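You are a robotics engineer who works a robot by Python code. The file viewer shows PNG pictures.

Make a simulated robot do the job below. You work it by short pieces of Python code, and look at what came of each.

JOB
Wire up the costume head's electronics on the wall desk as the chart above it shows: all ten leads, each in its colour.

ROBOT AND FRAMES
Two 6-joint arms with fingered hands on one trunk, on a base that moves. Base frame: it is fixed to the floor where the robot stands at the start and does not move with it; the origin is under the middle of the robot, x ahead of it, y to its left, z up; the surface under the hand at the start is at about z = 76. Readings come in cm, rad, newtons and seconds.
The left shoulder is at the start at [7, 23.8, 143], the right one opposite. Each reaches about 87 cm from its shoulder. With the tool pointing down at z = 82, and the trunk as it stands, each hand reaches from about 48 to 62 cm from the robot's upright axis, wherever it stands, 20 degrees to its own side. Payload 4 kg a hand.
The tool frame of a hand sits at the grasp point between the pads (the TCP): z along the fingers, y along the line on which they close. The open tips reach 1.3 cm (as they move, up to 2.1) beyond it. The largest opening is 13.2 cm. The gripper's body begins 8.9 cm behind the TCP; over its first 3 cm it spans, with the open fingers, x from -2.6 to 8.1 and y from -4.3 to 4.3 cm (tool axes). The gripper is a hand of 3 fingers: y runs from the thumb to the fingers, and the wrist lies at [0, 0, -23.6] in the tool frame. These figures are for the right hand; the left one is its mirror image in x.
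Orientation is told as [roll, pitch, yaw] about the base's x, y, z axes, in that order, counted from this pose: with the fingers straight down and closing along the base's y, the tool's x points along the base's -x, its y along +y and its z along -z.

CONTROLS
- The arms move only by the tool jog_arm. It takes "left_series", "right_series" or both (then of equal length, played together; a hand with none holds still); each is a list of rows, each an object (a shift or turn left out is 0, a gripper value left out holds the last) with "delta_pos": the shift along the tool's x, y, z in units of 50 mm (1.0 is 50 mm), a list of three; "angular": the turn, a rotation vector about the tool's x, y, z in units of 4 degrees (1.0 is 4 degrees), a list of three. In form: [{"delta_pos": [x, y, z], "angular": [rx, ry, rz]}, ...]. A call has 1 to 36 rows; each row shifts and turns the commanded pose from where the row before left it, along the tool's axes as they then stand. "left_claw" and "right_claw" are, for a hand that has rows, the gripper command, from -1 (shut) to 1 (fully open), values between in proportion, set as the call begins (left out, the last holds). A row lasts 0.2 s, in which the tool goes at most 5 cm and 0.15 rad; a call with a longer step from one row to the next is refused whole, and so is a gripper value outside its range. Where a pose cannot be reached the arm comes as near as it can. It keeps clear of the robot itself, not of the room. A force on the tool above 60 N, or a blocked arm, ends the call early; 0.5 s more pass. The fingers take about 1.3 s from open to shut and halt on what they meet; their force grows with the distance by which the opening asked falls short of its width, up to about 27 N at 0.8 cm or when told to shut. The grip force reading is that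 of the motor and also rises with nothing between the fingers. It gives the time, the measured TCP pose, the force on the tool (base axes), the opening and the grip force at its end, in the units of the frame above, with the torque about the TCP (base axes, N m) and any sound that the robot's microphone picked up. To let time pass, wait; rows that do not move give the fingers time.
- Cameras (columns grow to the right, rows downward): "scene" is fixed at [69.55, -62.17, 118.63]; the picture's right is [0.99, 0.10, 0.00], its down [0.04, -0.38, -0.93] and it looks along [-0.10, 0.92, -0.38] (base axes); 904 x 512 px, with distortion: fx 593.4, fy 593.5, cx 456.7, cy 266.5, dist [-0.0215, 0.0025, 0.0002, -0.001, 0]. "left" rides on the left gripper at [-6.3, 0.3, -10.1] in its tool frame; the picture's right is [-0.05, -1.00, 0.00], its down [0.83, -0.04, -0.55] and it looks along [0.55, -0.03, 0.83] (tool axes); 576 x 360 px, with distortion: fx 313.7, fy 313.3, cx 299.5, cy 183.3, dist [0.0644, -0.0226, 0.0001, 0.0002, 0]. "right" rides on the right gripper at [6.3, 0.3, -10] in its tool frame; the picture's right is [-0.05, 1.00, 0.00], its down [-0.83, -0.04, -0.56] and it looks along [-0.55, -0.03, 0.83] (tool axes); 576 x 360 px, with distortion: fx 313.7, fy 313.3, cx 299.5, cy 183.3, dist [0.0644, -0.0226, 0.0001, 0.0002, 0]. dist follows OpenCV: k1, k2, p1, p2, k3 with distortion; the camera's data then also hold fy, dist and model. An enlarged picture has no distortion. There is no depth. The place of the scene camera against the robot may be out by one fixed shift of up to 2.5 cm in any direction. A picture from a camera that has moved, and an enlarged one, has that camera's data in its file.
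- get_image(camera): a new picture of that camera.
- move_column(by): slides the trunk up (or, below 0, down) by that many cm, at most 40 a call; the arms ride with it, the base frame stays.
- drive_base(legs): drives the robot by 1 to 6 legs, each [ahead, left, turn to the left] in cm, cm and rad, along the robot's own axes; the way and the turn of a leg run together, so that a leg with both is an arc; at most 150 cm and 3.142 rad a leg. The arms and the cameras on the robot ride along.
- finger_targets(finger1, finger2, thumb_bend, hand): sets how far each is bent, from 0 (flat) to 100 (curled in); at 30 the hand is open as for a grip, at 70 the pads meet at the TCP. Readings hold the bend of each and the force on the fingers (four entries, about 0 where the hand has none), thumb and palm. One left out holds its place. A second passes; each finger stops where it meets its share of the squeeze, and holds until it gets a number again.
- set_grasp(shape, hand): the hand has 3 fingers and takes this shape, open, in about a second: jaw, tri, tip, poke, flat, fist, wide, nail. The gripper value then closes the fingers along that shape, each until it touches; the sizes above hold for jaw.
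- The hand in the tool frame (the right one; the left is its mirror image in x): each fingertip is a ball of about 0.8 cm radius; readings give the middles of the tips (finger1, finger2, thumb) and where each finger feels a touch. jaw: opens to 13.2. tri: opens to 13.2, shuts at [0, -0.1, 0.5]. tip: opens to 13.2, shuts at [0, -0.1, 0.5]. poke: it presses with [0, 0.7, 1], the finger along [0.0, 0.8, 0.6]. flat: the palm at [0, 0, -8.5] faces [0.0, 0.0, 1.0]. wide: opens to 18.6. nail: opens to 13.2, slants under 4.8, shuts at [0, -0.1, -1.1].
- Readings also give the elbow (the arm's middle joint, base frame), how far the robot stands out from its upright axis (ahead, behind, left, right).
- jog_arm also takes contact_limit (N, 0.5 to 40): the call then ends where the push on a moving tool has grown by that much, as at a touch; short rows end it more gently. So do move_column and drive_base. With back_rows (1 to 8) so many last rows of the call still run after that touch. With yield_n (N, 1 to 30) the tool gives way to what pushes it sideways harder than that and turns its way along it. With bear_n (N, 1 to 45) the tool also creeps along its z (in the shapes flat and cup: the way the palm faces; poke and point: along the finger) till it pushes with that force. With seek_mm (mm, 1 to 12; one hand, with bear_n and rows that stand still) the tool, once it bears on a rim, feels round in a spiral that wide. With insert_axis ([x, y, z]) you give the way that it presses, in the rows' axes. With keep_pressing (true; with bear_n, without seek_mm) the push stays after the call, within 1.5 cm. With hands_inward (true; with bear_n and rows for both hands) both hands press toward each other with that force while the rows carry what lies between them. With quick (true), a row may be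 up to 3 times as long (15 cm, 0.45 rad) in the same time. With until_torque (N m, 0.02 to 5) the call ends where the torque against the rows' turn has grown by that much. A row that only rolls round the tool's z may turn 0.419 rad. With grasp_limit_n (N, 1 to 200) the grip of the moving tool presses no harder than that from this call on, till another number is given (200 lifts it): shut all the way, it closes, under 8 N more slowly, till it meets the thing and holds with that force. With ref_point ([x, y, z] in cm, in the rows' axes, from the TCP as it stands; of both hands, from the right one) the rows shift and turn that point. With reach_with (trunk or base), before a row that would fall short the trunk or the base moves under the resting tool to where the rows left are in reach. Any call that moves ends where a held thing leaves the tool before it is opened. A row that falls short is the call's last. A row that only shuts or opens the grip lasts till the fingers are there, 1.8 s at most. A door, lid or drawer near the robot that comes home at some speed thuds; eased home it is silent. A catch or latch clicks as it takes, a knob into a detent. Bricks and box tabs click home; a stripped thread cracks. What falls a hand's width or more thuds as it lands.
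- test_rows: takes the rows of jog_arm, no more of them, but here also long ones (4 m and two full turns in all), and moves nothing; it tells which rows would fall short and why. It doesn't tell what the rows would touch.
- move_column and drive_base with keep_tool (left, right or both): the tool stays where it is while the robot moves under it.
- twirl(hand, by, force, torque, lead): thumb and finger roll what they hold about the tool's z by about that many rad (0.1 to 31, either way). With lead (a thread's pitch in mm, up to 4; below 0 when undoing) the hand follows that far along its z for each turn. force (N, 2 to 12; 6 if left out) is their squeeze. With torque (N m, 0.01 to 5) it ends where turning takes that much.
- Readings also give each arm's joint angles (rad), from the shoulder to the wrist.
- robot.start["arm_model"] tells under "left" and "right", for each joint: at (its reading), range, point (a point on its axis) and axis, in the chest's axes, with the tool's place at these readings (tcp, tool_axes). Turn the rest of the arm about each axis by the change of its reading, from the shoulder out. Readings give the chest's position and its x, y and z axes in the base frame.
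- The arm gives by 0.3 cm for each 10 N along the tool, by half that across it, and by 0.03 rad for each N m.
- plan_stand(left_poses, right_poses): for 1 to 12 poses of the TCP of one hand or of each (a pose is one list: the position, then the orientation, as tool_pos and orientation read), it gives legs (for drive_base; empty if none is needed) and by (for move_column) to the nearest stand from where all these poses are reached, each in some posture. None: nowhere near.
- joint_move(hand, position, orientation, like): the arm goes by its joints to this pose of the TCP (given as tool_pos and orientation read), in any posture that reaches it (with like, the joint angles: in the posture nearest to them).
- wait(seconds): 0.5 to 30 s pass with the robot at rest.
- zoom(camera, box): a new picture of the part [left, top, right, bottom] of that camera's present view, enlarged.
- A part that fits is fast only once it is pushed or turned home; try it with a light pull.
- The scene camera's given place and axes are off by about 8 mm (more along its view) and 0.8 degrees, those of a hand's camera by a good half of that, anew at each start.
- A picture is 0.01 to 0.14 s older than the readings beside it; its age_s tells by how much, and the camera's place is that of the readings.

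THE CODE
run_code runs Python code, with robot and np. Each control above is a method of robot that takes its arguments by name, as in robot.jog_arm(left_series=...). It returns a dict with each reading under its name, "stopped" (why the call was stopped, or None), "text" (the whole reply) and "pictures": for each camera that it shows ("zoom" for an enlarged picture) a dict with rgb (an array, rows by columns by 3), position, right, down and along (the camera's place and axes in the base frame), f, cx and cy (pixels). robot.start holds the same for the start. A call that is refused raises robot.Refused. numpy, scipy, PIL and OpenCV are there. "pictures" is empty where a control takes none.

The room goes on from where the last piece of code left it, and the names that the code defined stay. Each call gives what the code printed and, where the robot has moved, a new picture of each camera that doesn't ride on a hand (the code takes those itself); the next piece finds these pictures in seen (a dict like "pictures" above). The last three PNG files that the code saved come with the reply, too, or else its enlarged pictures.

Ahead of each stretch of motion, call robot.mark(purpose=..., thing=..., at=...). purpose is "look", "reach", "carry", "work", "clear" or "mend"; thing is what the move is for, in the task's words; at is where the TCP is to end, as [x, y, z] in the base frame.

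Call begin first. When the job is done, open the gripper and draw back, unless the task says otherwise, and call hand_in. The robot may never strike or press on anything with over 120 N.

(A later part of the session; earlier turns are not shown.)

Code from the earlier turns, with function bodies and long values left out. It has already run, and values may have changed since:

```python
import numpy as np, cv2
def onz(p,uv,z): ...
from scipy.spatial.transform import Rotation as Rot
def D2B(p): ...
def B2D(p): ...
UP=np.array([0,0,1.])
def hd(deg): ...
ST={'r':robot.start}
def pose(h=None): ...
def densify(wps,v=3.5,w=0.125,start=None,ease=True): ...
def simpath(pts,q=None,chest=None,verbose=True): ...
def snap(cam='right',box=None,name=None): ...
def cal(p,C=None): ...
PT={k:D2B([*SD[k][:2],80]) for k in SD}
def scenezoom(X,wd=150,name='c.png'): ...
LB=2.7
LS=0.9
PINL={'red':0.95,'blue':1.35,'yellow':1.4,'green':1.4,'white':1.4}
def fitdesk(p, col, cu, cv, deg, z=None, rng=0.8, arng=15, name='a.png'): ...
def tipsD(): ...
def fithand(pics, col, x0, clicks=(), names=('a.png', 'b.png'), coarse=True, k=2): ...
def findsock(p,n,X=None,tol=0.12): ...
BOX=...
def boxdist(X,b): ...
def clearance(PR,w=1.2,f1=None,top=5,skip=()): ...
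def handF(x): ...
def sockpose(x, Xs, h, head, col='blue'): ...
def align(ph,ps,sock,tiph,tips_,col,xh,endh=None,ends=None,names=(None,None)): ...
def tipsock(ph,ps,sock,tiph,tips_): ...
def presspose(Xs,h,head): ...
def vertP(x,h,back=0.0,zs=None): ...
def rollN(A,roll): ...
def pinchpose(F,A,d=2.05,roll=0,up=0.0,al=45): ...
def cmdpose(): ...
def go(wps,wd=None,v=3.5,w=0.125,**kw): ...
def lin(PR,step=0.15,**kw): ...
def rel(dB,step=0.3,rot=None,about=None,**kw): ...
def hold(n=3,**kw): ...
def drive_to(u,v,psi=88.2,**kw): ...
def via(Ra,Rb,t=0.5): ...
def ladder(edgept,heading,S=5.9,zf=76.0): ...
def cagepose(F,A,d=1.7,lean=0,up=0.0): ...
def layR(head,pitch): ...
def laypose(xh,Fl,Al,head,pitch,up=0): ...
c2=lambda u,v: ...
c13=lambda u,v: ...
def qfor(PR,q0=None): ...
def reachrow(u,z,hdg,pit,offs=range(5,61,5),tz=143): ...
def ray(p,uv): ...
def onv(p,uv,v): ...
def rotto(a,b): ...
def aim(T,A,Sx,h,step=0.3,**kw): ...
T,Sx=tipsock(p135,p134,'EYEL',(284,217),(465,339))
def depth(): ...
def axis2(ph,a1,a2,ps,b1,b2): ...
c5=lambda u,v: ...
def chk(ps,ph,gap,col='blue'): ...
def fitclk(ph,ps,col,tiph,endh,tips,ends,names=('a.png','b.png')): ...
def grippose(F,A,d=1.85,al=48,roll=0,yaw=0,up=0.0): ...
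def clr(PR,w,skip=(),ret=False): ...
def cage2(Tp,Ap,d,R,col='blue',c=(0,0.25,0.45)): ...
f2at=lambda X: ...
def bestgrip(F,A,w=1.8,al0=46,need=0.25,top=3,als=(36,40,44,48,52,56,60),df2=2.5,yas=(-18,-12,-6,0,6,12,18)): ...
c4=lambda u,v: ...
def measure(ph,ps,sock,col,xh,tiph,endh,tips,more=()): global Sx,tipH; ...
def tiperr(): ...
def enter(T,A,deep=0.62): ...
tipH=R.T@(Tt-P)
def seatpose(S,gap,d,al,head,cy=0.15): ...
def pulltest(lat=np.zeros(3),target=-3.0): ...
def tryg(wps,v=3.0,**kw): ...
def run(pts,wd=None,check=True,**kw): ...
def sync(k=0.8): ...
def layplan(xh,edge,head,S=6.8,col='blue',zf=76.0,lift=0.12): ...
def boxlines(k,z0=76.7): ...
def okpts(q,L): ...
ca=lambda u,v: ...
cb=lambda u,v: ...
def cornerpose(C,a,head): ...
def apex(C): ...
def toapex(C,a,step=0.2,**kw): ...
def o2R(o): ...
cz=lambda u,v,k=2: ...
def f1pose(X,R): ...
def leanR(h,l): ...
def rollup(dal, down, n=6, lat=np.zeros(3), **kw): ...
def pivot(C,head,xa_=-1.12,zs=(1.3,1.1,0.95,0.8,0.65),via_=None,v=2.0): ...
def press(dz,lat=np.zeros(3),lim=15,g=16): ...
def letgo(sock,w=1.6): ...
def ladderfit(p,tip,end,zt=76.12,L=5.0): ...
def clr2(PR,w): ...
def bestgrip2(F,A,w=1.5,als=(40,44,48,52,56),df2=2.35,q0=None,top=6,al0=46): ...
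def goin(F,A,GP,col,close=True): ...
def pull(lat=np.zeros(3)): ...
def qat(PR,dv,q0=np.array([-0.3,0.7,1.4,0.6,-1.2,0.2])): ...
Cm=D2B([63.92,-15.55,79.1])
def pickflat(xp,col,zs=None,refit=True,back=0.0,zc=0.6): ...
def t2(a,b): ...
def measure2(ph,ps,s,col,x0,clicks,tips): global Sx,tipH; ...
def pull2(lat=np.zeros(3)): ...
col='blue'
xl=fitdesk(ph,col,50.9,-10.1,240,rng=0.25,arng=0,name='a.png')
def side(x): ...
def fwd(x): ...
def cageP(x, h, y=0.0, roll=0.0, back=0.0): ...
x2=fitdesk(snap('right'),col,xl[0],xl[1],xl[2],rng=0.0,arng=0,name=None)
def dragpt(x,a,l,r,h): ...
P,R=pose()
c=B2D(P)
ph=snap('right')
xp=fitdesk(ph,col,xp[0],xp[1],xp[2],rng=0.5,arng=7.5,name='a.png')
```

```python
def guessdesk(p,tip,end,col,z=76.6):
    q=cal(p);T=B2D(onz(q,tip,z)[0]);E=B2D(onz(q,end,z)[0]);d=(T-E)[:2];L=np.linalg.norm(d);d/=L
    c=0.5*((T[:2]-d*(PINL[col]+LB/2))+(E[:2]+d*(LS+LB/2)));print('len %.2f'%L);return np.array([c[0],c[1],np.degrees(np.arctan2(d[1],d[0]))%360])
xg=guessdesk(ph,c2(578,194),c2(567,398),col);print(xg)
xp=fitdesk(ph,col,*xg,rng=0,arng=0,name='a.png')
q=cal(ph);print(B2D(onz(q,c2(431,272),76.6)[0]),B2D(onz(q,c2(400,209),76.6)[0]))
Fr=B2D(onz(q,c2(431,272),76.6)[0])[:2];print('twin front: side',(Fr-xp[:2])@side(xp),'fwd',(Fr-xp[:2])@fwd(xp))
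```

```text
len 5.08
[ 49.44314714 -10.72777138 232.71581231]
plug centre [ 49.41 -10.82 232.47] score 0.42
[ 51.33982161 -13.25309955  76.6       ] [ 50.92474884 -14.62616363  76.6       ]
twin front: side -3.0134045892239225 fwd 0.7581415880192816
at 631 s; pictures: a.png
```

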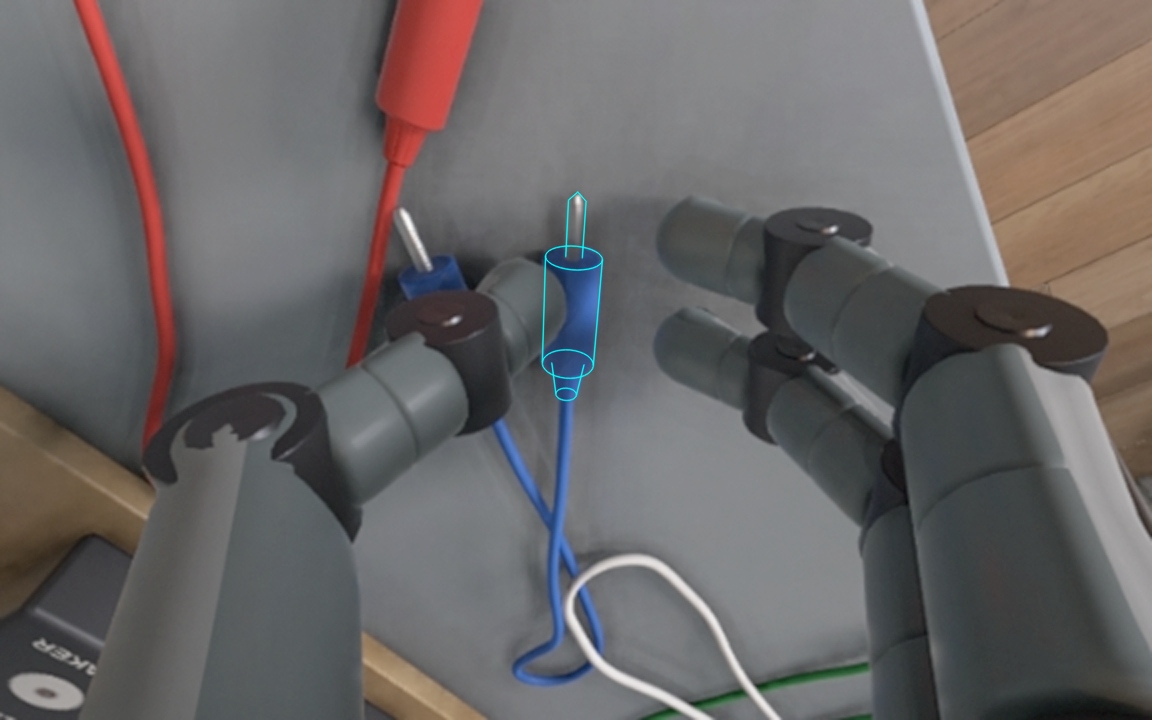

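```python
run([cageP(xp,h,y) for h,y in ((2.1,0.25),(1.7,0.3),(1.3,0.4),(1.0,0.5),(0.8,0.55),(0.72,0.55))],contact_limit=4)
P,R=pose();print(tipsD(),ST['r'].get('right_touch'))
ph=snap('right');x2=fitdesk(ph,col,xp[0],xp[1],xp[2],rng=0.25,arng=0,name='a.png');c=R.T@(D2B([x2[0],x2[1],76.6])-P);print('plug in tool',c.round(2))
ps=scenezoom(D2B([xp[0],xp[1],76.8]),120,'b.png')
if c[2]<1.1 and abs(c[0])<0.3 and abs(x2[2]-xp[2])<10:
    hold(1,right_claw=-1,grasp_limit_n=5,bear_n=3);print(ST['r']['right_fingertips'],ST['r'].get('right_touch'))
    ph=snap('right',box=[200,50,400,200],name='c.png')
```

```text
t 633.4 stop stopped in row 6 (right hand): the force on the tool changed by as much as was asked; the commanded pose now lies on the row's line, as far along as the tool got | D [ 48.83 -10.44  77.39] o [0.0, 0.004, 1.234] F [-0.4  0.8  0.3] w 1.66 gf 0.1 ff [0.1, 0.0, 0.0, 0.0, 0.1, 0.0] q [-0.44  0.36  1.67  0.34 -1.23 -0.92]
[[ 46.69 -10.36  76.91]
 [ 48.23  -8.49  76.88]
 [ 50.27 -11.5   77.03]] None
plug centre [ 49.16 -10.49 229.  ] score 0.51
plug in tool [-0.16 -0.29  0.79]
t 634.4 stop None | D [ 48.81 -10.39  77.4 ] o [0.0, 0.003, 1.234] F [-0.2 -0.3  2.1] w 0.58 gf 4.7 ff [2.8, 2.5, 0.1, 0.0, 6.0, 0.0] q [-0.43  0.35  1.67  0.34 -1.23 -0.92]
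[[1.22, 1.23, 0.55], [-1.29, 1.18, 0.51], [-0.01, -1.19, 0.48]] [[1.36, 0.57, 0.8], [-1.11, 0.42, 0.68], [-0.08, -0.56, 0.64]]
at 634 s; pictures: scene, a.png, b.png, c.png
```

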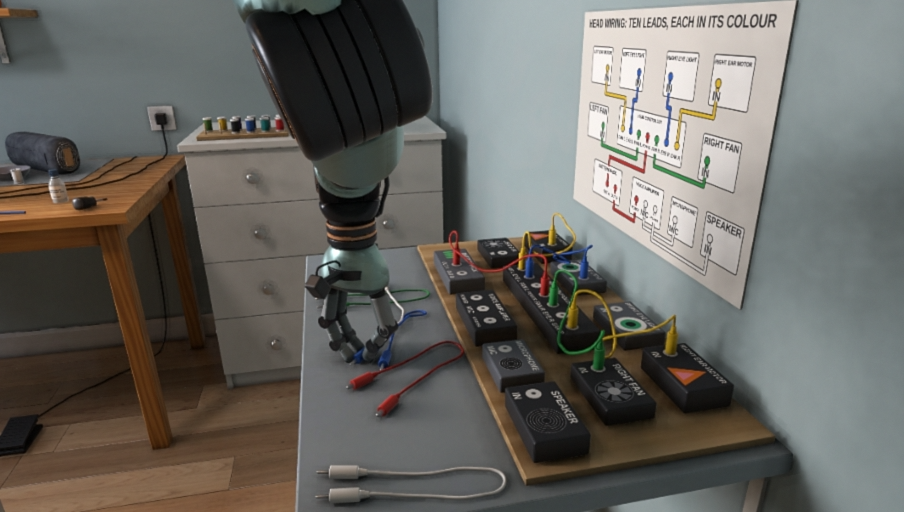

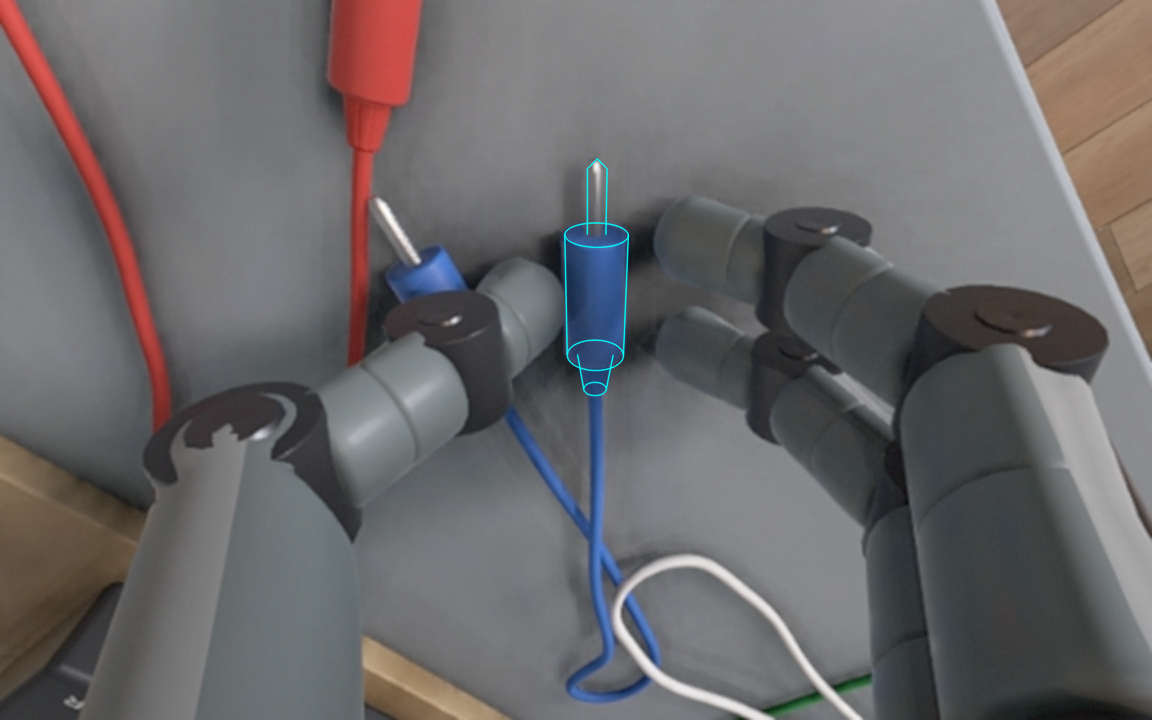

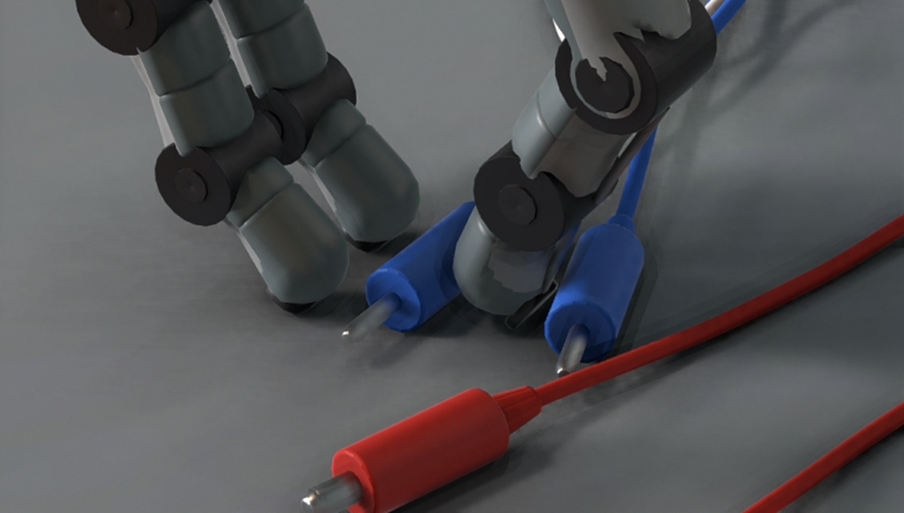

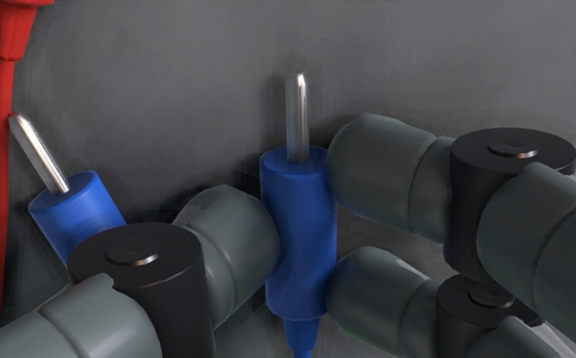

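```python
Pn,Rn=pose();head=166
PRh=cornerpose(Cm,(-1.1,-0.2,1.7),head)
robot.mark(purpose='carry',thing='blue lead: first plug, to the microphone corner',at=PRh[0].round(1).tolist())
pts=[(Pn+UP*0.25,Rn),(Pn+UP*0.8,Rn)]+densify([(D2B([50.5,-10.8,80.3]),via(Rn,PRh[1],0.15)),(D2B([55,-12.5,81.3]),via(Rn,PRh[1],0.55)),(D2B([59.5,-14.2,81.8]),via(Rn,PRh[1],0.9))],1.8,0.11,start=(Pn+UP*0.8,Rn))
simpath(pts);run(pts,wd=0,grasp_limit_n=5)
ph=snap('right',name='a.png');ps=scenezoom(D2B([58,-8,79]),300,'b.png');print(ST['r']['right_fingertips'])
```

```text
sim n 13 err 0.01 marg [0.53 0.75 0.75 2.13 0.73 2.09] maxdq 0.13 min|q5| 1.06 qend [-0.62  0.8   1.72  0.73 -1.06  0.22]
t 637.6 stop None | D [ 59.69 -14.39  81.89] o [0.001, 0.001, 0.185] F [ 0.   0.  -0.5] w 0.49 gf 5.6 ff [2.8, 2.8, 0.1, 0.0, 5.6, 0.0] q [-0.64  0.81  1.72  0.74 -1.03  0.22]
   lag [ 0.19 -0.19  0.09]
[[1.22, 1.23, 0.55], [-1.29, 1.18, 0.51], [-0.01, -1.19, 0.48]]
at 638 s; pictures: scene, a.png, b.png
```

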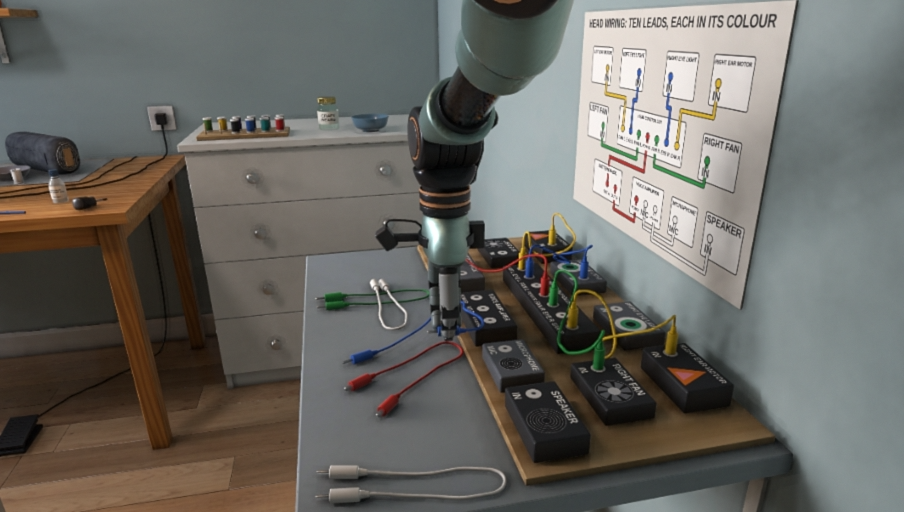

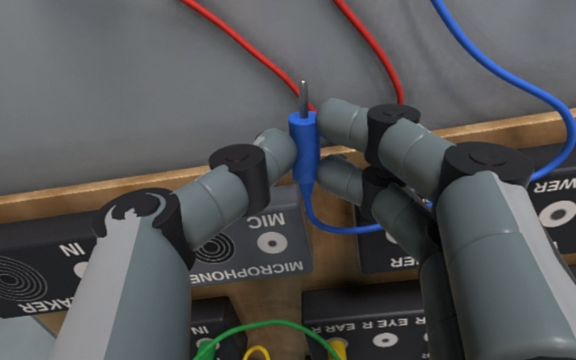

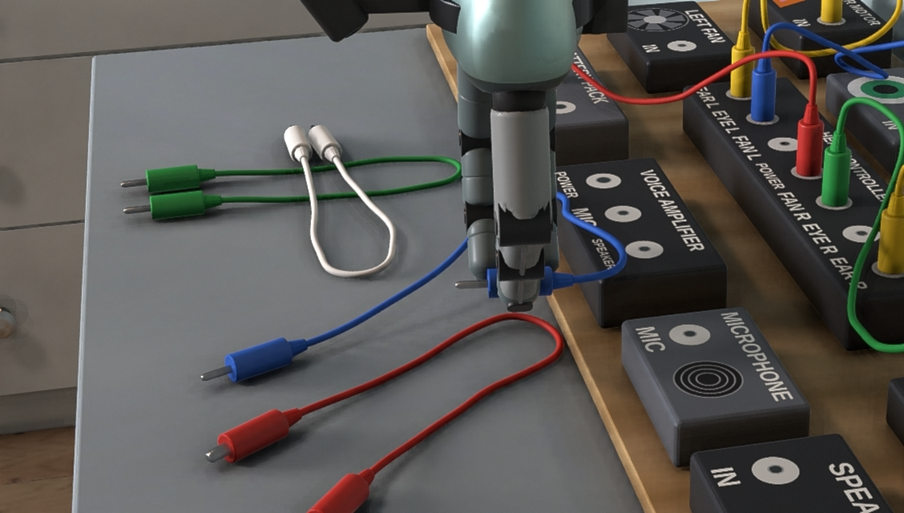

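```python
head=163
PRh=cornerpose(Cm,(-1.08,-0.2,1.7),head)
pivot(Cm,head,xa_=-1.08,zs=(1.3,1.1,0.9,0.72,0.57,0.45),via_=[(PRh[0]+UP*0.7+hd(170)*0.6,PRh[1])],v=1.6)
ph=snap('right',box=[200,30,400,200],name='a.png');ps=scenezoom(pose()[0],130,'b.png')
```

```text
sim n 4 err 0.00 marg [0.51 1.23 0.81 2.04 0.98 2.68] maxdq 0.06 min|q5| 0.98 qend [-0.62  0.84  1.61  0.82 -0.98  0.3 ]
min clr (np.float64(0.94323163283232), ('f2_0', 'amp'))
t 639.9 stop None | D [ 63.07 -15.03  80.75] o [0.002, 0.002, 0.017] F [-0.4  0.7  0. ] w 0.49 gf 4.9 ff [2.9, 2.6, 0.0, 0.0, 5.4, 0.0] q [-0.64  0.85  1.61  0.83 -0.96  0.3 ]
   lag [ 0.13  0.02 -0.05]
apex [-0.97 -0.26  1.65] [[1.22, 1.23, 0.55], [-1.29, 1.18, 0.51], [-0.01, -1.19, 0.48]]
t 641.6 stop None | D [ 62.66 -14.98  79.57] o [0.002, 0.002, 0.015] F [-3.2 -0.   2.1] w 0.4 gf 5.0 ff [0.1, 2.7, 0.0, 0.1, 5.2, 0.1] q [-0.6   0.8   1.57  0.8  -0.97  0.26]
   lag [-0.25  0.07  0.01]
apex [-1.38 -0.18  0.47] [[1.19, 0.67, 0.27], [-1.2, 1.0, 0.56], [-0.06, -1.06, 0.49]] [None, [-1.0, 0.48, 0.47], [-0.3, -0.46, 0.46]]
at 642 s; pictures: scene, a.png, b.png
```

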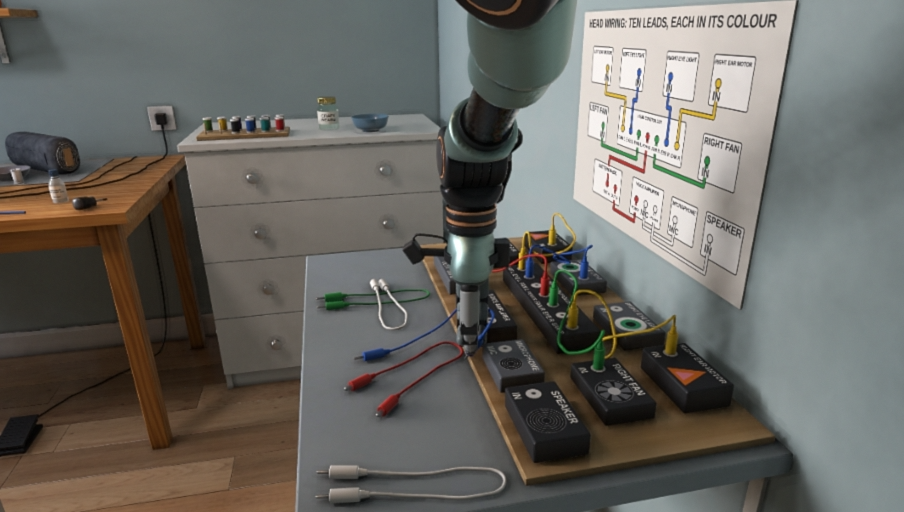

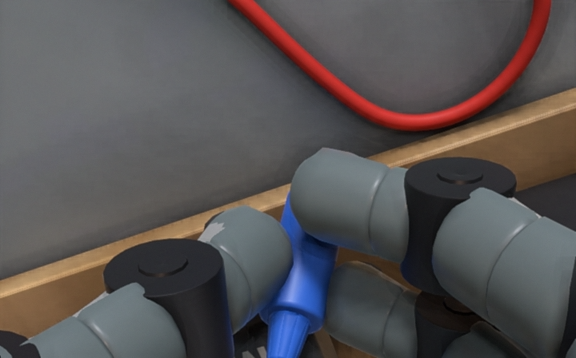

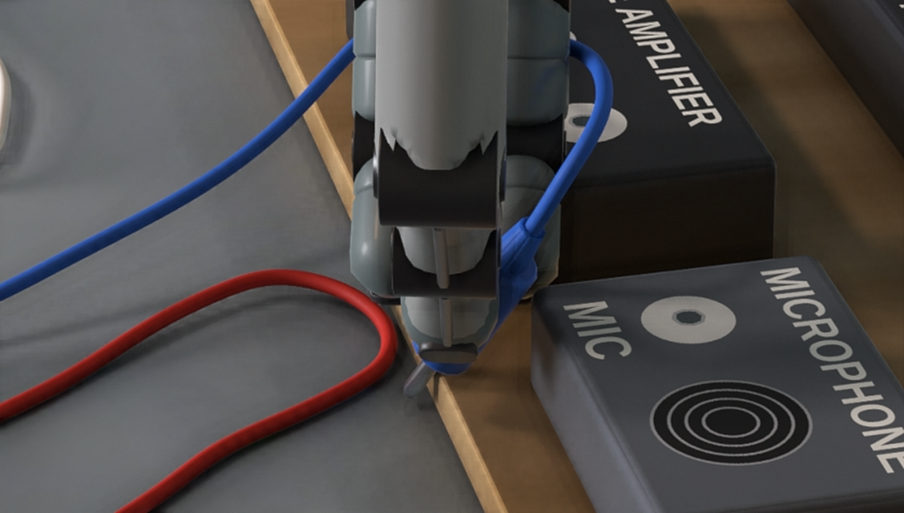

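```python
ph=snap('right',box=[220,30,412,230])
xh=fithand([ph,ps],col,np.array([-0.3,0.1,0.9,35,12.]),clicks=[(1,'tip',(406,394)),(1,'end',(535,227))])
s='EYER'
for hh in (-110,-95,-80,30,45,55,65,75,85,95):
    PR=sockpose(xh,PT[s],2.3,hh,col);q,e,m=qfor(PR);PR0=sockpose(xh,PT[s],0.0,hh,col)
    dk=BOX.pop('ctl');c=min(clr(PR0,1.6,ret=True),clr(PR,1.2,ret=True),key=lambda a:a[0]);BOX['ctl']=dk
    print(hh,q.round(2),round(e,2),round(m,2),round(c[0],2),c[1])
```

```text
in hand [-0.36  0.13  0.93 29.88 12.35] score [np.float64(0.3), np.float64(0.17)] click 0.023
   tip s 0.31 dist 1.74 [ 1.4   0.47 -0.92]
   tip s -0.54 dist 1.14 [-0.58  0.98  0.08]
   tip s -0.48 dist 1.22 [ 0.54 -1.09 -0.03]
-110 [ 0.4   0.7   0.43  0.52 -1.62  0.74] 3.16 0.39 0.82 ('f1_0', 'PFANR')
-95 [ 0.57  0.66  0.19  0.29 -1.43  0.55] 0.03 0.15 0.34 ('f1_0', 'PFANR')
-80 [ 0.25  0.66  0.71  0.34 -1.57  0.49] 0.0 0.43 -0.38 ('f1_0', 'PFANR')
30 [-0.72  0.9   1.58  0.12 -0.7  -0.39] 0.0 0.43 -0.43 ('th_1', 'PEARR')
45 [-0.81  0.97  1.54  0.1  -0.47 -0.52] 0.0 0.35 0.25 ('th_1', 'PEARR')
55 [-0.84  1.    1.5   0.13 -0.31 -0.65] 0.0 0.31 0.77 ('th_1', 'PEARR')
65 [-0.86  1.02  1.43  0.33 -0.15 -0.97] 0.01 0.29 1.01 ('f1_0', 'PEARR')
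75 [-0.85  1.03  1.36  1.75 -0.09 -2.53] 0.01 0.3 0.71 ('f1_0', 'PEARR')
85 [-0.81  1.03  1.27  2.38 -0.23 -3.  ] 6.24 0.0 0.37 ('f1_0', 'PEARR')
95 [-0.75  1.02  1.16  2.43 -0.41 -3.  ] 10.72 0.0 -0.1 ('f1_0', 'PEARR')
at 642 s; pictures: z.png, a.png, b.png
```

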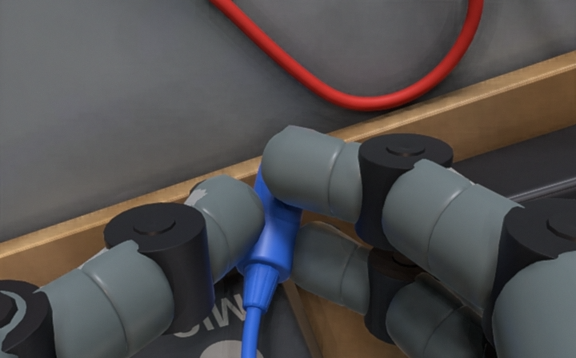

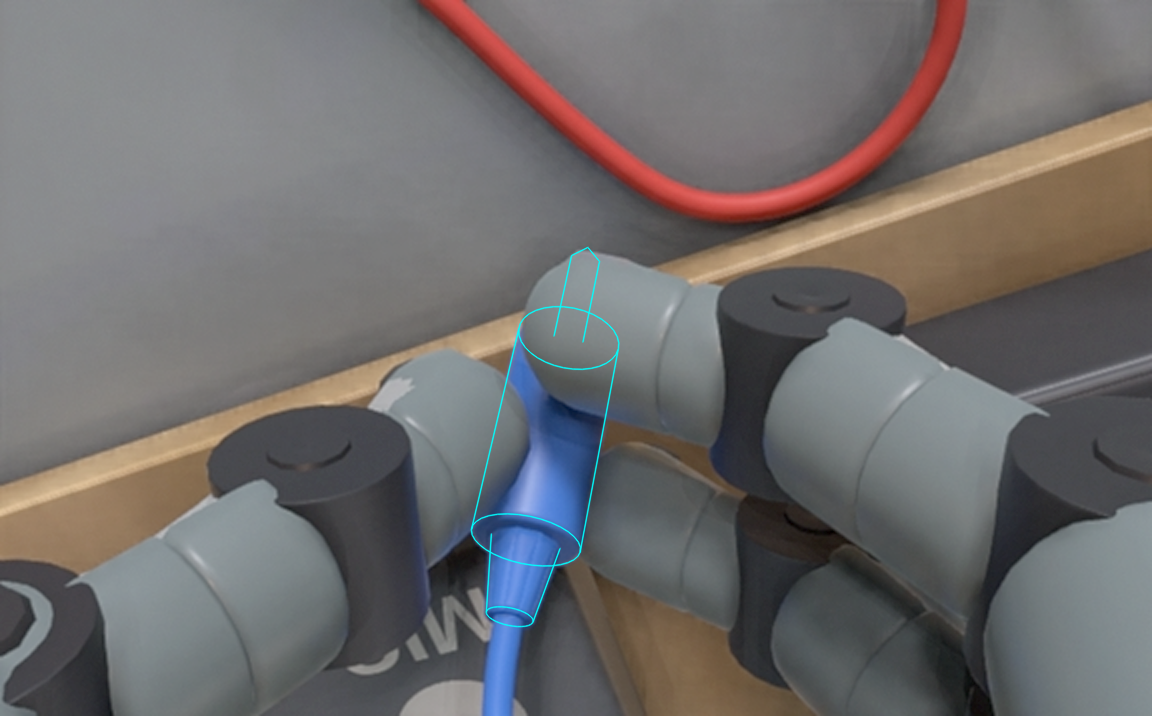

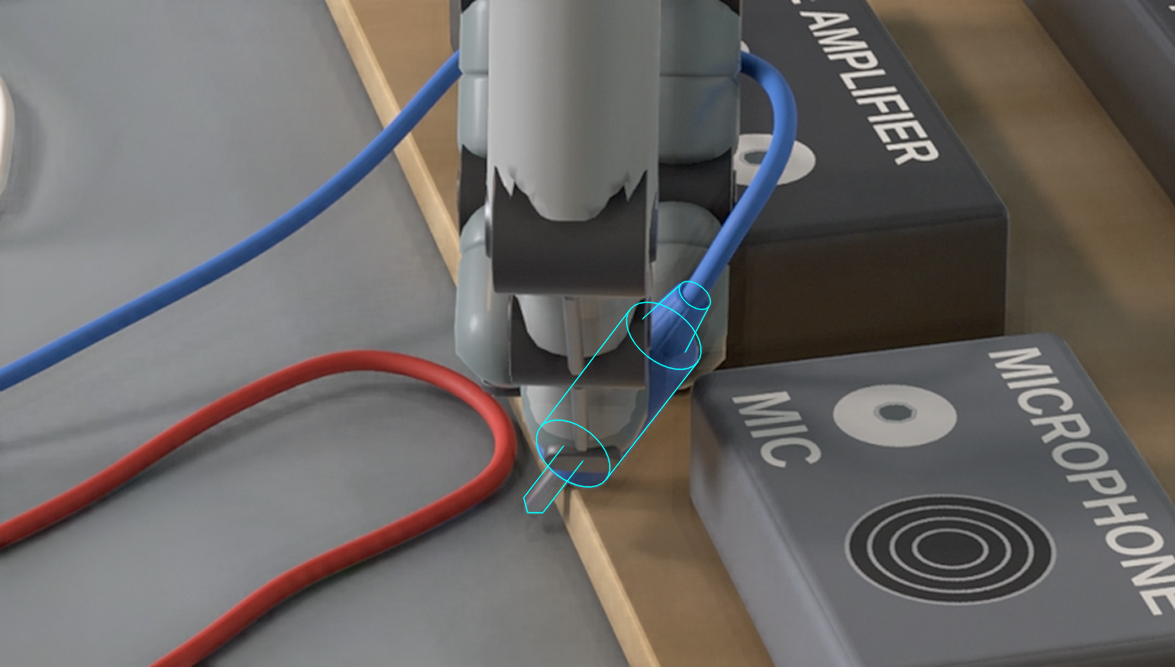

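```python
head=54
xg=xh.copy();xg[4]=10
PRs=sockpose(xg,PT[s],2.5,head,col)
robot.mark(purpose='carry',thing='blue lead: first plug, to controller EYE R',at=sockpose(xg,PT[s],0,head,col)[0].round(1).tolist())
Pn,Rn=cmdpose()
tryg([(Pn+UP*1.6+Rn[:,0]*0.45,Rn),(D2B([63.0,-13.5,84.3]),via(Rn,PRs[1],0.35)),(D2B([68,-11,85.2]),via(Rn,PRs[1],0.88)),(PRs[0]+D2B([-2.5,0.2,0.7]),PRs[1]),PRs],v=2.2,w=0.115,wd=0,grasp_limit_n=5)
print(ST['r']['right_fingertips'])
ph=snap('right',box=[220,30,412,230],name='a.png'); ps=scenezoom(PT[s]+UP*2.5,120,'b.png')
```

```text
sim n 19 err 0.00 marg [0.26 1.23 0.66 2.06 1.01 2.43] maxdq 0.10 min|q5| 0.33 qend [-0.85  1.02  1.51  0.16 -0.33 -0.57]
min clr (np.float64(1.3565158662354977), ('th_0', 'PEARR'))
t 646.5 stop None | D [ 76.12 -12.13  84.1 ] o [-0.199, -0.517, 1.65] F [-0.5 -0.7 -0.1] w 0.35 gf 3.3 ff [0.0, 2.3, 0.0, 0.0, 2.3, 0.0] q [-0.86  1.02  1.51  0.13 -0.32 -0.53]
   lag [-0.08 -0.01 -0.06]
[[1.17, 0.66, 0.41], [-1.18, 1.31, 0.6], [-0.04, -0.9, 0.42]]
at 647 s; pictures: scene, a.png, b.png
```

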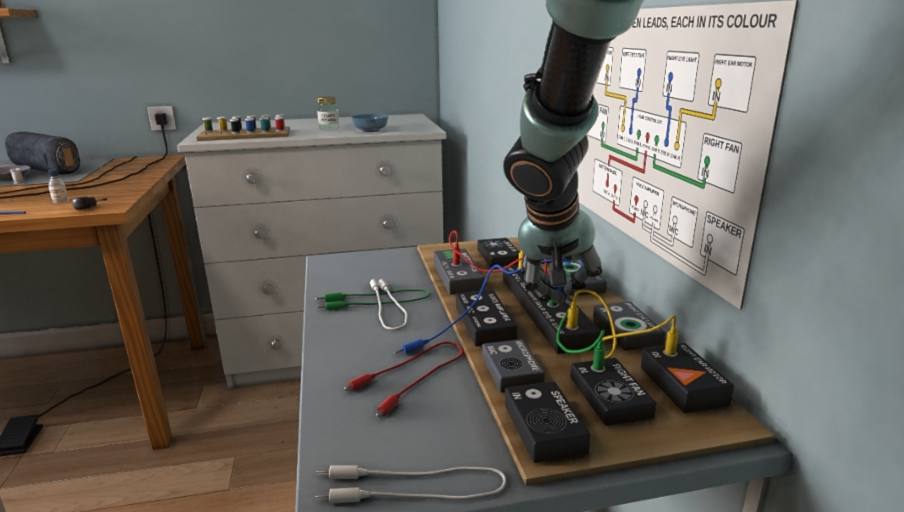

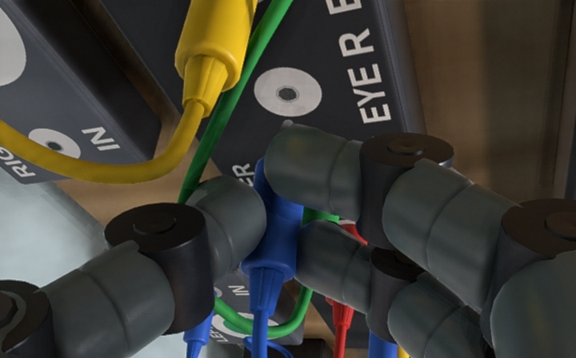

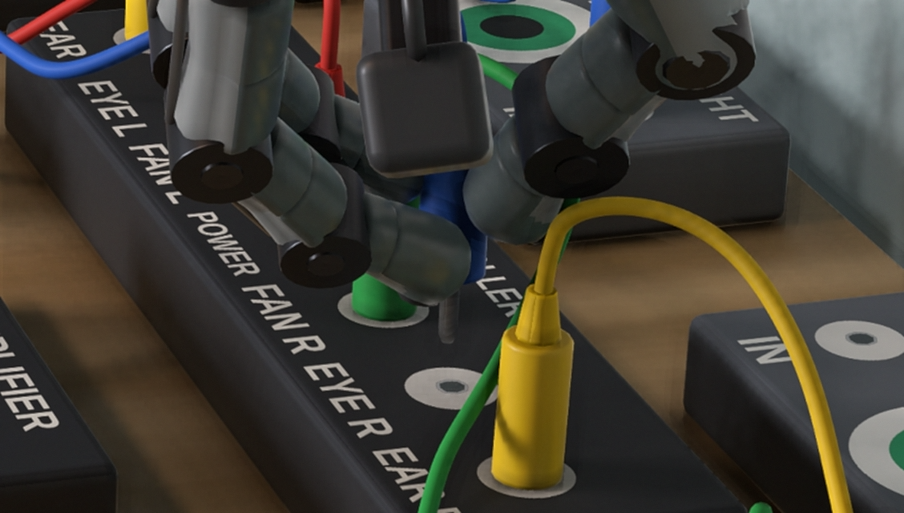

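```python
qh=cal(ph);qs=cal(ps)
print('rays',B2D(ray(qh,(288,121))[0]).round(2),B2D(ray(qs,(447,343))[0]).round(2))
T,A,x2=measure(ph,ps,s,col,xg,(288,121),(262,311),(447,343))
x3=fithand([ph],col,xg,clicks=[(0,'tip',(288,121)),(0,'end',(262,311))],names=('a.png',),coarse=False)
for x in (xh,x2,x3):
    F_,A_=handF(x);print((F_+A_*1.4).round(2))
print('tipH',tipH.round(2), 'socket on PT plane',B2D(onz(qh,findsock(ph,s)[0],PT[s][2])[0]).round(2),B2D(PT[s]).round(2),B2D(Sx).round(2))
```

```text
rays [ 0.32  0.69 -0.65] [ 0.36  0.82 -0.44]
tip-socket [-0.12  0.05  0.91] [[287.2, 92.8], [451.3, 387.8]]
in hand [-0.53  0.14  1.18 33.94  9.06] score [np.float64(0.28), np.float64(0.18)] click 0.018
   tip s 0.39 dist 1.90 [ 1.49  0.46 -1.09]
   tip s -0.65 dist 1.31 [-0.29  1.27 -0.05]
   tip s -0.52 dist 1.28 [ 0.78 -0.96 -0.34]
axis [-0.008 -0.067 -0.998] sock-PT [ 0.01  0.   -0.02]
in hand [-0.52  0.15  1.16 33.82  9.21] score [np.float64(0.28)] click 0.011
   tip s 0.40 dist 1.88 [ 1.47  0.45 -1.07]
   tip s -0.63 dist 1.30 [-0.31  1.27 -0.04]
   tip s -0.51 dist 1.27 [ 0.76 -0.96 -0.32]
[0.98 0.72 3.26]
[0.98 0.57 3.43]
[0.99 0.59 3.41]
tipH [1.03 0.68 3.42] socket on PT plane [ 76.43 -11.39  79.67] [ 76.43 -11.38  79.67] [ 76.44 -11.38  79.65]
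at 647 s; pictures: a.png
```

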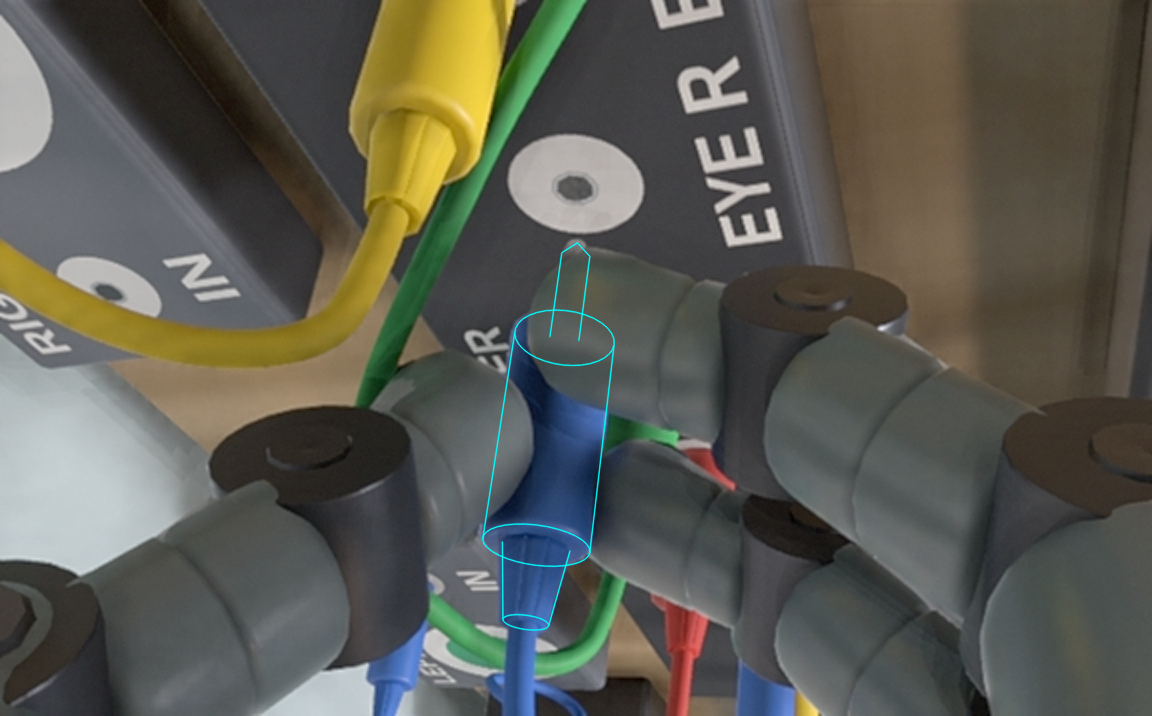

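```python
xh=x2
robot.mark(purpose='work',thing='blue plug into controller EYE R',at=sockpose(xh,Sx,0,head,col)[0].round(1).tolist())
A2=A*0.75-UP*0.25;A2/=np.linalg.norm(A2)
d=enter(T,A2)
ph=snap('right'); ps=scenezoom(PT[s]+UP*1.5,80,'b.png');chk(ps,ph,1.4-d,col);print(ST['r']['right_fingertips'],ST['r'].get('right_touch'))
```

```text
t 647.6 stop None | D [ 76.15 -12.37  83.64] o [-0.196, -0.568, 1.647] F [-0.   0.6  0. ] w 0.37 gf 2.7 ff [0.1, 2.4, 0.1, 0.0, 2.4, 0.0] q [-0.85  0.97  1.48 -0.04 -0.27 -0.41]
   lag [-0.11 -0.01  0.06]
   tip rel socket [-0.05 -0.    0.49]
t 649.3 stop None | D [ 76.14 -12.22  82.51] o [-0.195, -0.572, 1.649] F [ 0.  -0.2  3.9] w 0.37 gf 5.2 ff [0.1, 3.0, 0.1, 0.0, 3.2, 0.0] q [-0.8   0.92  1.43  0.02 -0.25 -0.53]
   lag [-0.1   0.14  0.01]
   tip rel socket [-0.06  0.16 -0.63]
[[1.17, 0.66, 0.41], [-1.21, 1.18, 0.56], [0.02, -0.85, 0.33]] [None, [-0.99, 0.6, 0.43], [-0.33, -0.4, 0.45]]
at 649 s; pictures: scene, a.png, b.png
```

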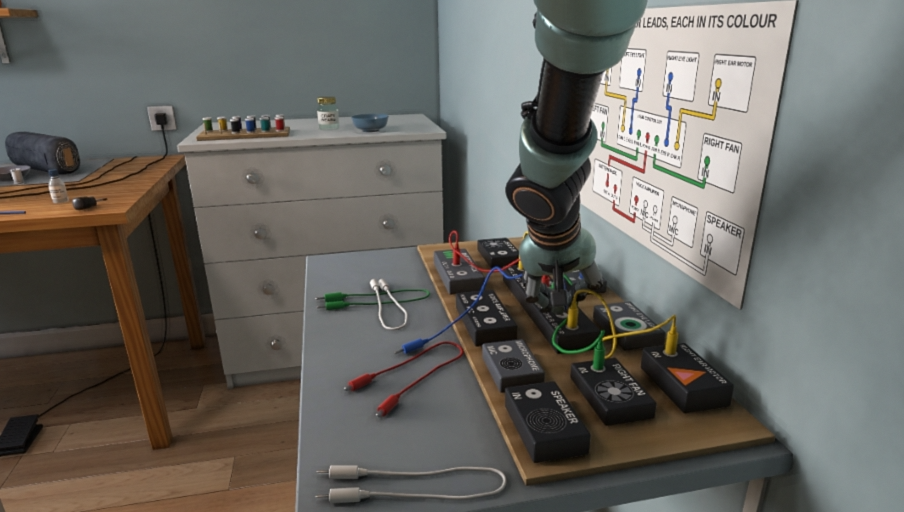

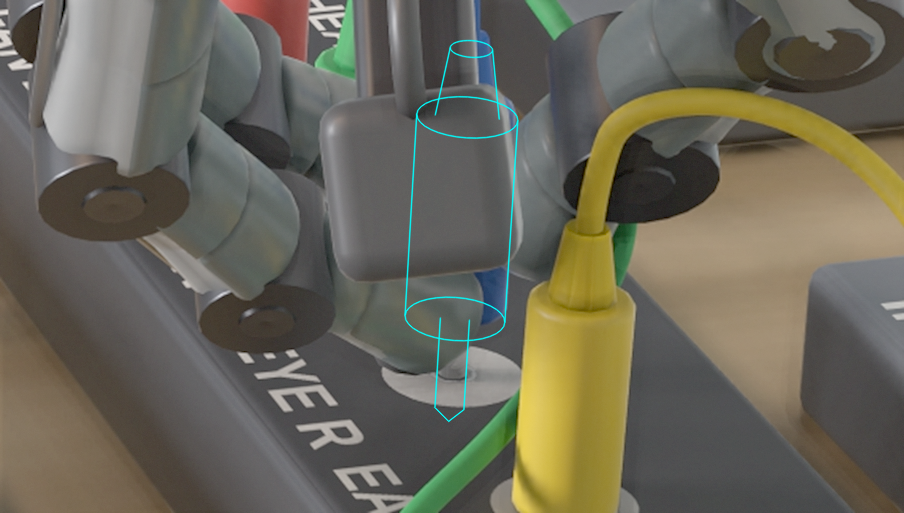

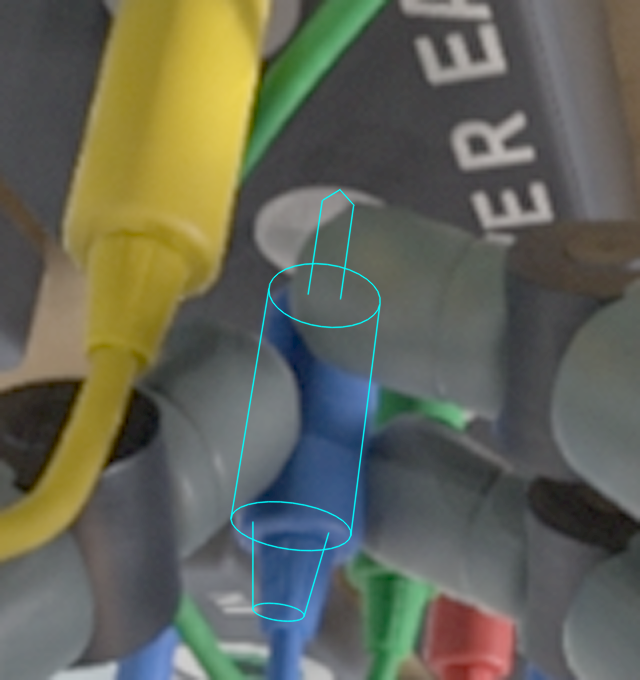

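```python
def rollpts(dal,down,n=4,lat=np.zeros(3)):
    P,R=cmdpose();Pm,Rm=pose();t=ST['r']['right_touch'][1];C=P+R@np.array(t if t is not None else (-0.9,0.6,0.35))
    ax=np.cross(Rm[:,2],-UP);ax/=np.linalg.norm(ax);pts=[]
    for s_ in np.arange(1,n+1)/n:
        Q=Rot.from_rotvec(ax*np.radians(dal)*s_).as_matrix();pts.append((C+Q@(P-C)-UP*down*s_+lat*s_,Q@R))
    return pts
for dal in (6,10,13):
    pts=rollpts(dal,0.35);simpath(pts);PR=(pts[-1][0]-UP*0.7,pts[-1][1]);print(dal,clr(PR,1.0,ret=True));clearance(PR,1.0)
```

```text
sim n 4 err 0.00 marg [0.36 1.33 1.08 2.37 1.68 2.05] maxdq 0.15 min|q5| 0.27 qend [-0.77  0.96  1.43  0.49 -0.32 -0.95]
6 (np.float64(-0.13341397626170703), ('f1nail', 'ctl'))
clear [('f1nail', 'ctl', -0.13), ('f1_0', 'ctl', -0.05), ('th_1', 'PEARR', 0.44), ('th_0', 'PEARR', 0.52), ('thnail', 'ctl', 0.72)]
sim n 4 err 0.00 marg [0.36 1.34 1.07 2.17 1.62 1.87] maxdq 0.22 min|q5| 0.28 qend [-0.75  0.99  1.42  0.7  -0.39 -1.13]
10 (np.float64(-0.018144428850206396), ('f1nail', 'ctl'))
clear [('f1nail', 'ctl', -0.02), ('f1_0', 'ctl', 0.09), ('th_1', 'PEARR', 0.59), ('th_0', 'PEARR', 0.62), ('thnail', 'ctl', 0.72)]
sim n 4 err 0.00 marg [0.37 1.35 1.07 2.04 1.57 1.76] maxdq 0.27 min|q5| 0.29 qend [-0.73  1.    1.41  0.82 -0.44 -1.24]
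13 (np.float64(0.07366040104314209), ('f1nail', 'ctl'))
clear [('f1nail', 'ctl', 0.07), ('f1_0', 'ctl', 0.2), ('th_0', 'PEARR', 0.71), ('th_1', 'PEARR', 0.72), ('thnail', 'ctl', 0.72)]
at 649 s; pictures: none, as the robot has not moved
```

```python
run(rollpts(12,0.35,n=5),wd=0,grasp_limit_n=8)
ph=snap('right'); ps=scenezoom(PT[s]+UP*1.5,80,'b.png');chk(ps,ph,0.65,col);print(ST['r']['right_fingertips'],ST['r'].get('right_touch'),tipsD()[:,2]-Sx[2])
```

```text
t 650.7 stop None | D [ 76.16 -12.28  82.52] o [-0.115, -0.367, 1.613] F [-0.6  2.   3.6] w 0.15 gf 7.6 ff [0.0, 6.5, 0.1, 0.1, 6.3, 0.0] q [-0.74  1.    1.41  0.8  -0.41 -1.22]
   lag [-0.08  0.08  0.19]
[[1.24, 0.34, 0.26], [-1.25, 1.18, 0.65], [-0.03, -0.79, 0.3]] [None, [-1.04, 0.71, 0.65], [-0.32, -0.34, 0.39]] [2.14667287 2.58667287 2.68667287]
at 651 s; pictures: scene, a.png, b.png
```

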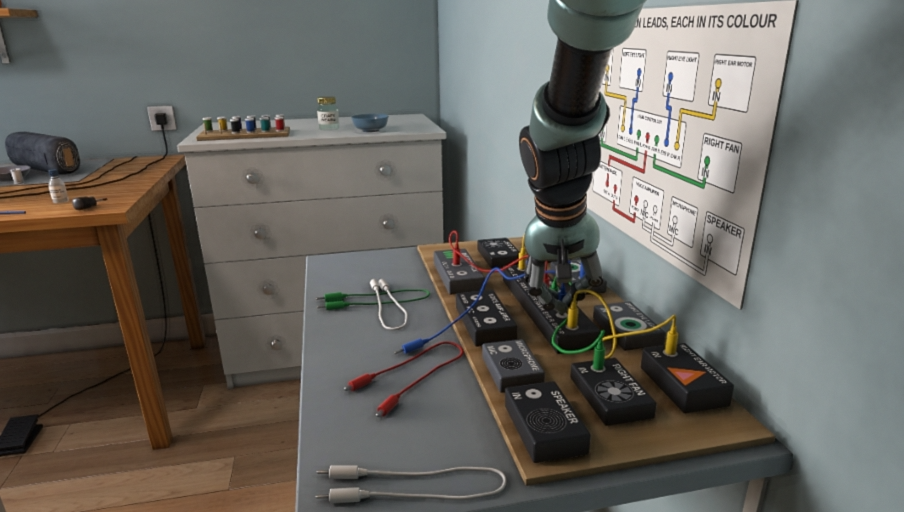

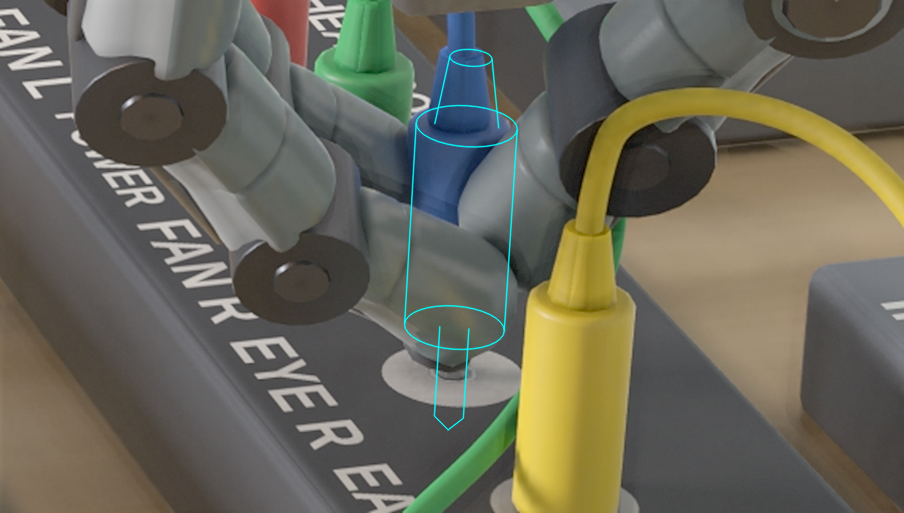

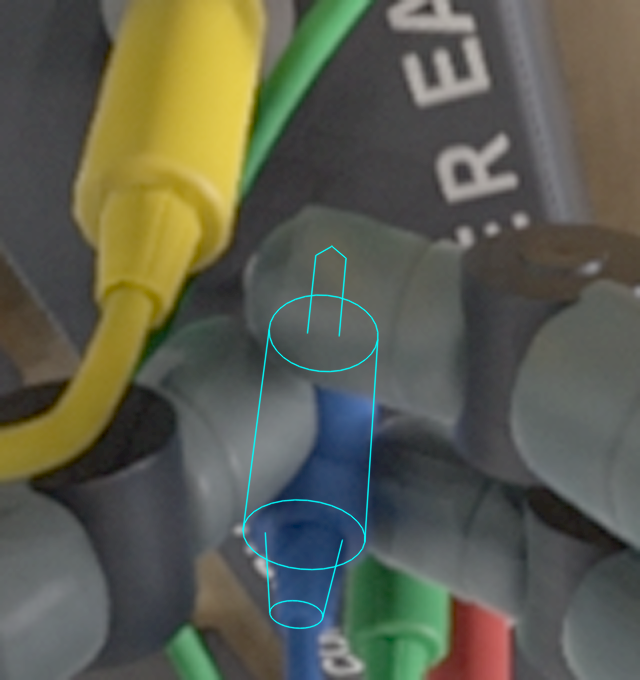

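```python
press(1.35,lat=D2B([0.18,0.04,0]),lim=16)
ph=snap('right'); ps=scenezoom(PT[s]+UP*1.5,80,'b.png');chk(ps,ph,0,col)
```

```text
t 653.2 stop None | D [ 76.22 -12.32  81.63] o [-0.117, -0.373, 1.615] F [-0.4 -2.2 16.7] w 0.14 gf 16.4 ff [0.1, 13.6, 0.0, 0.0, 19.1, 0.1] q [-0.69  0.96  1.36  0.84 -0.42 -1.31]
   lag [-0.19 -0.    0.65]
[[1.22, 0.13, 0.15], [-1.19, 1.22, 0.5], [0.03, -0.58, 0.24]] [None, [-0.96, 0.68, 0.51], [-0.17, -0.12, 0.32]] [1.37667287 1.81667287 1.80667287]
at 653 s; pictures: scene, a.png, b.png
```

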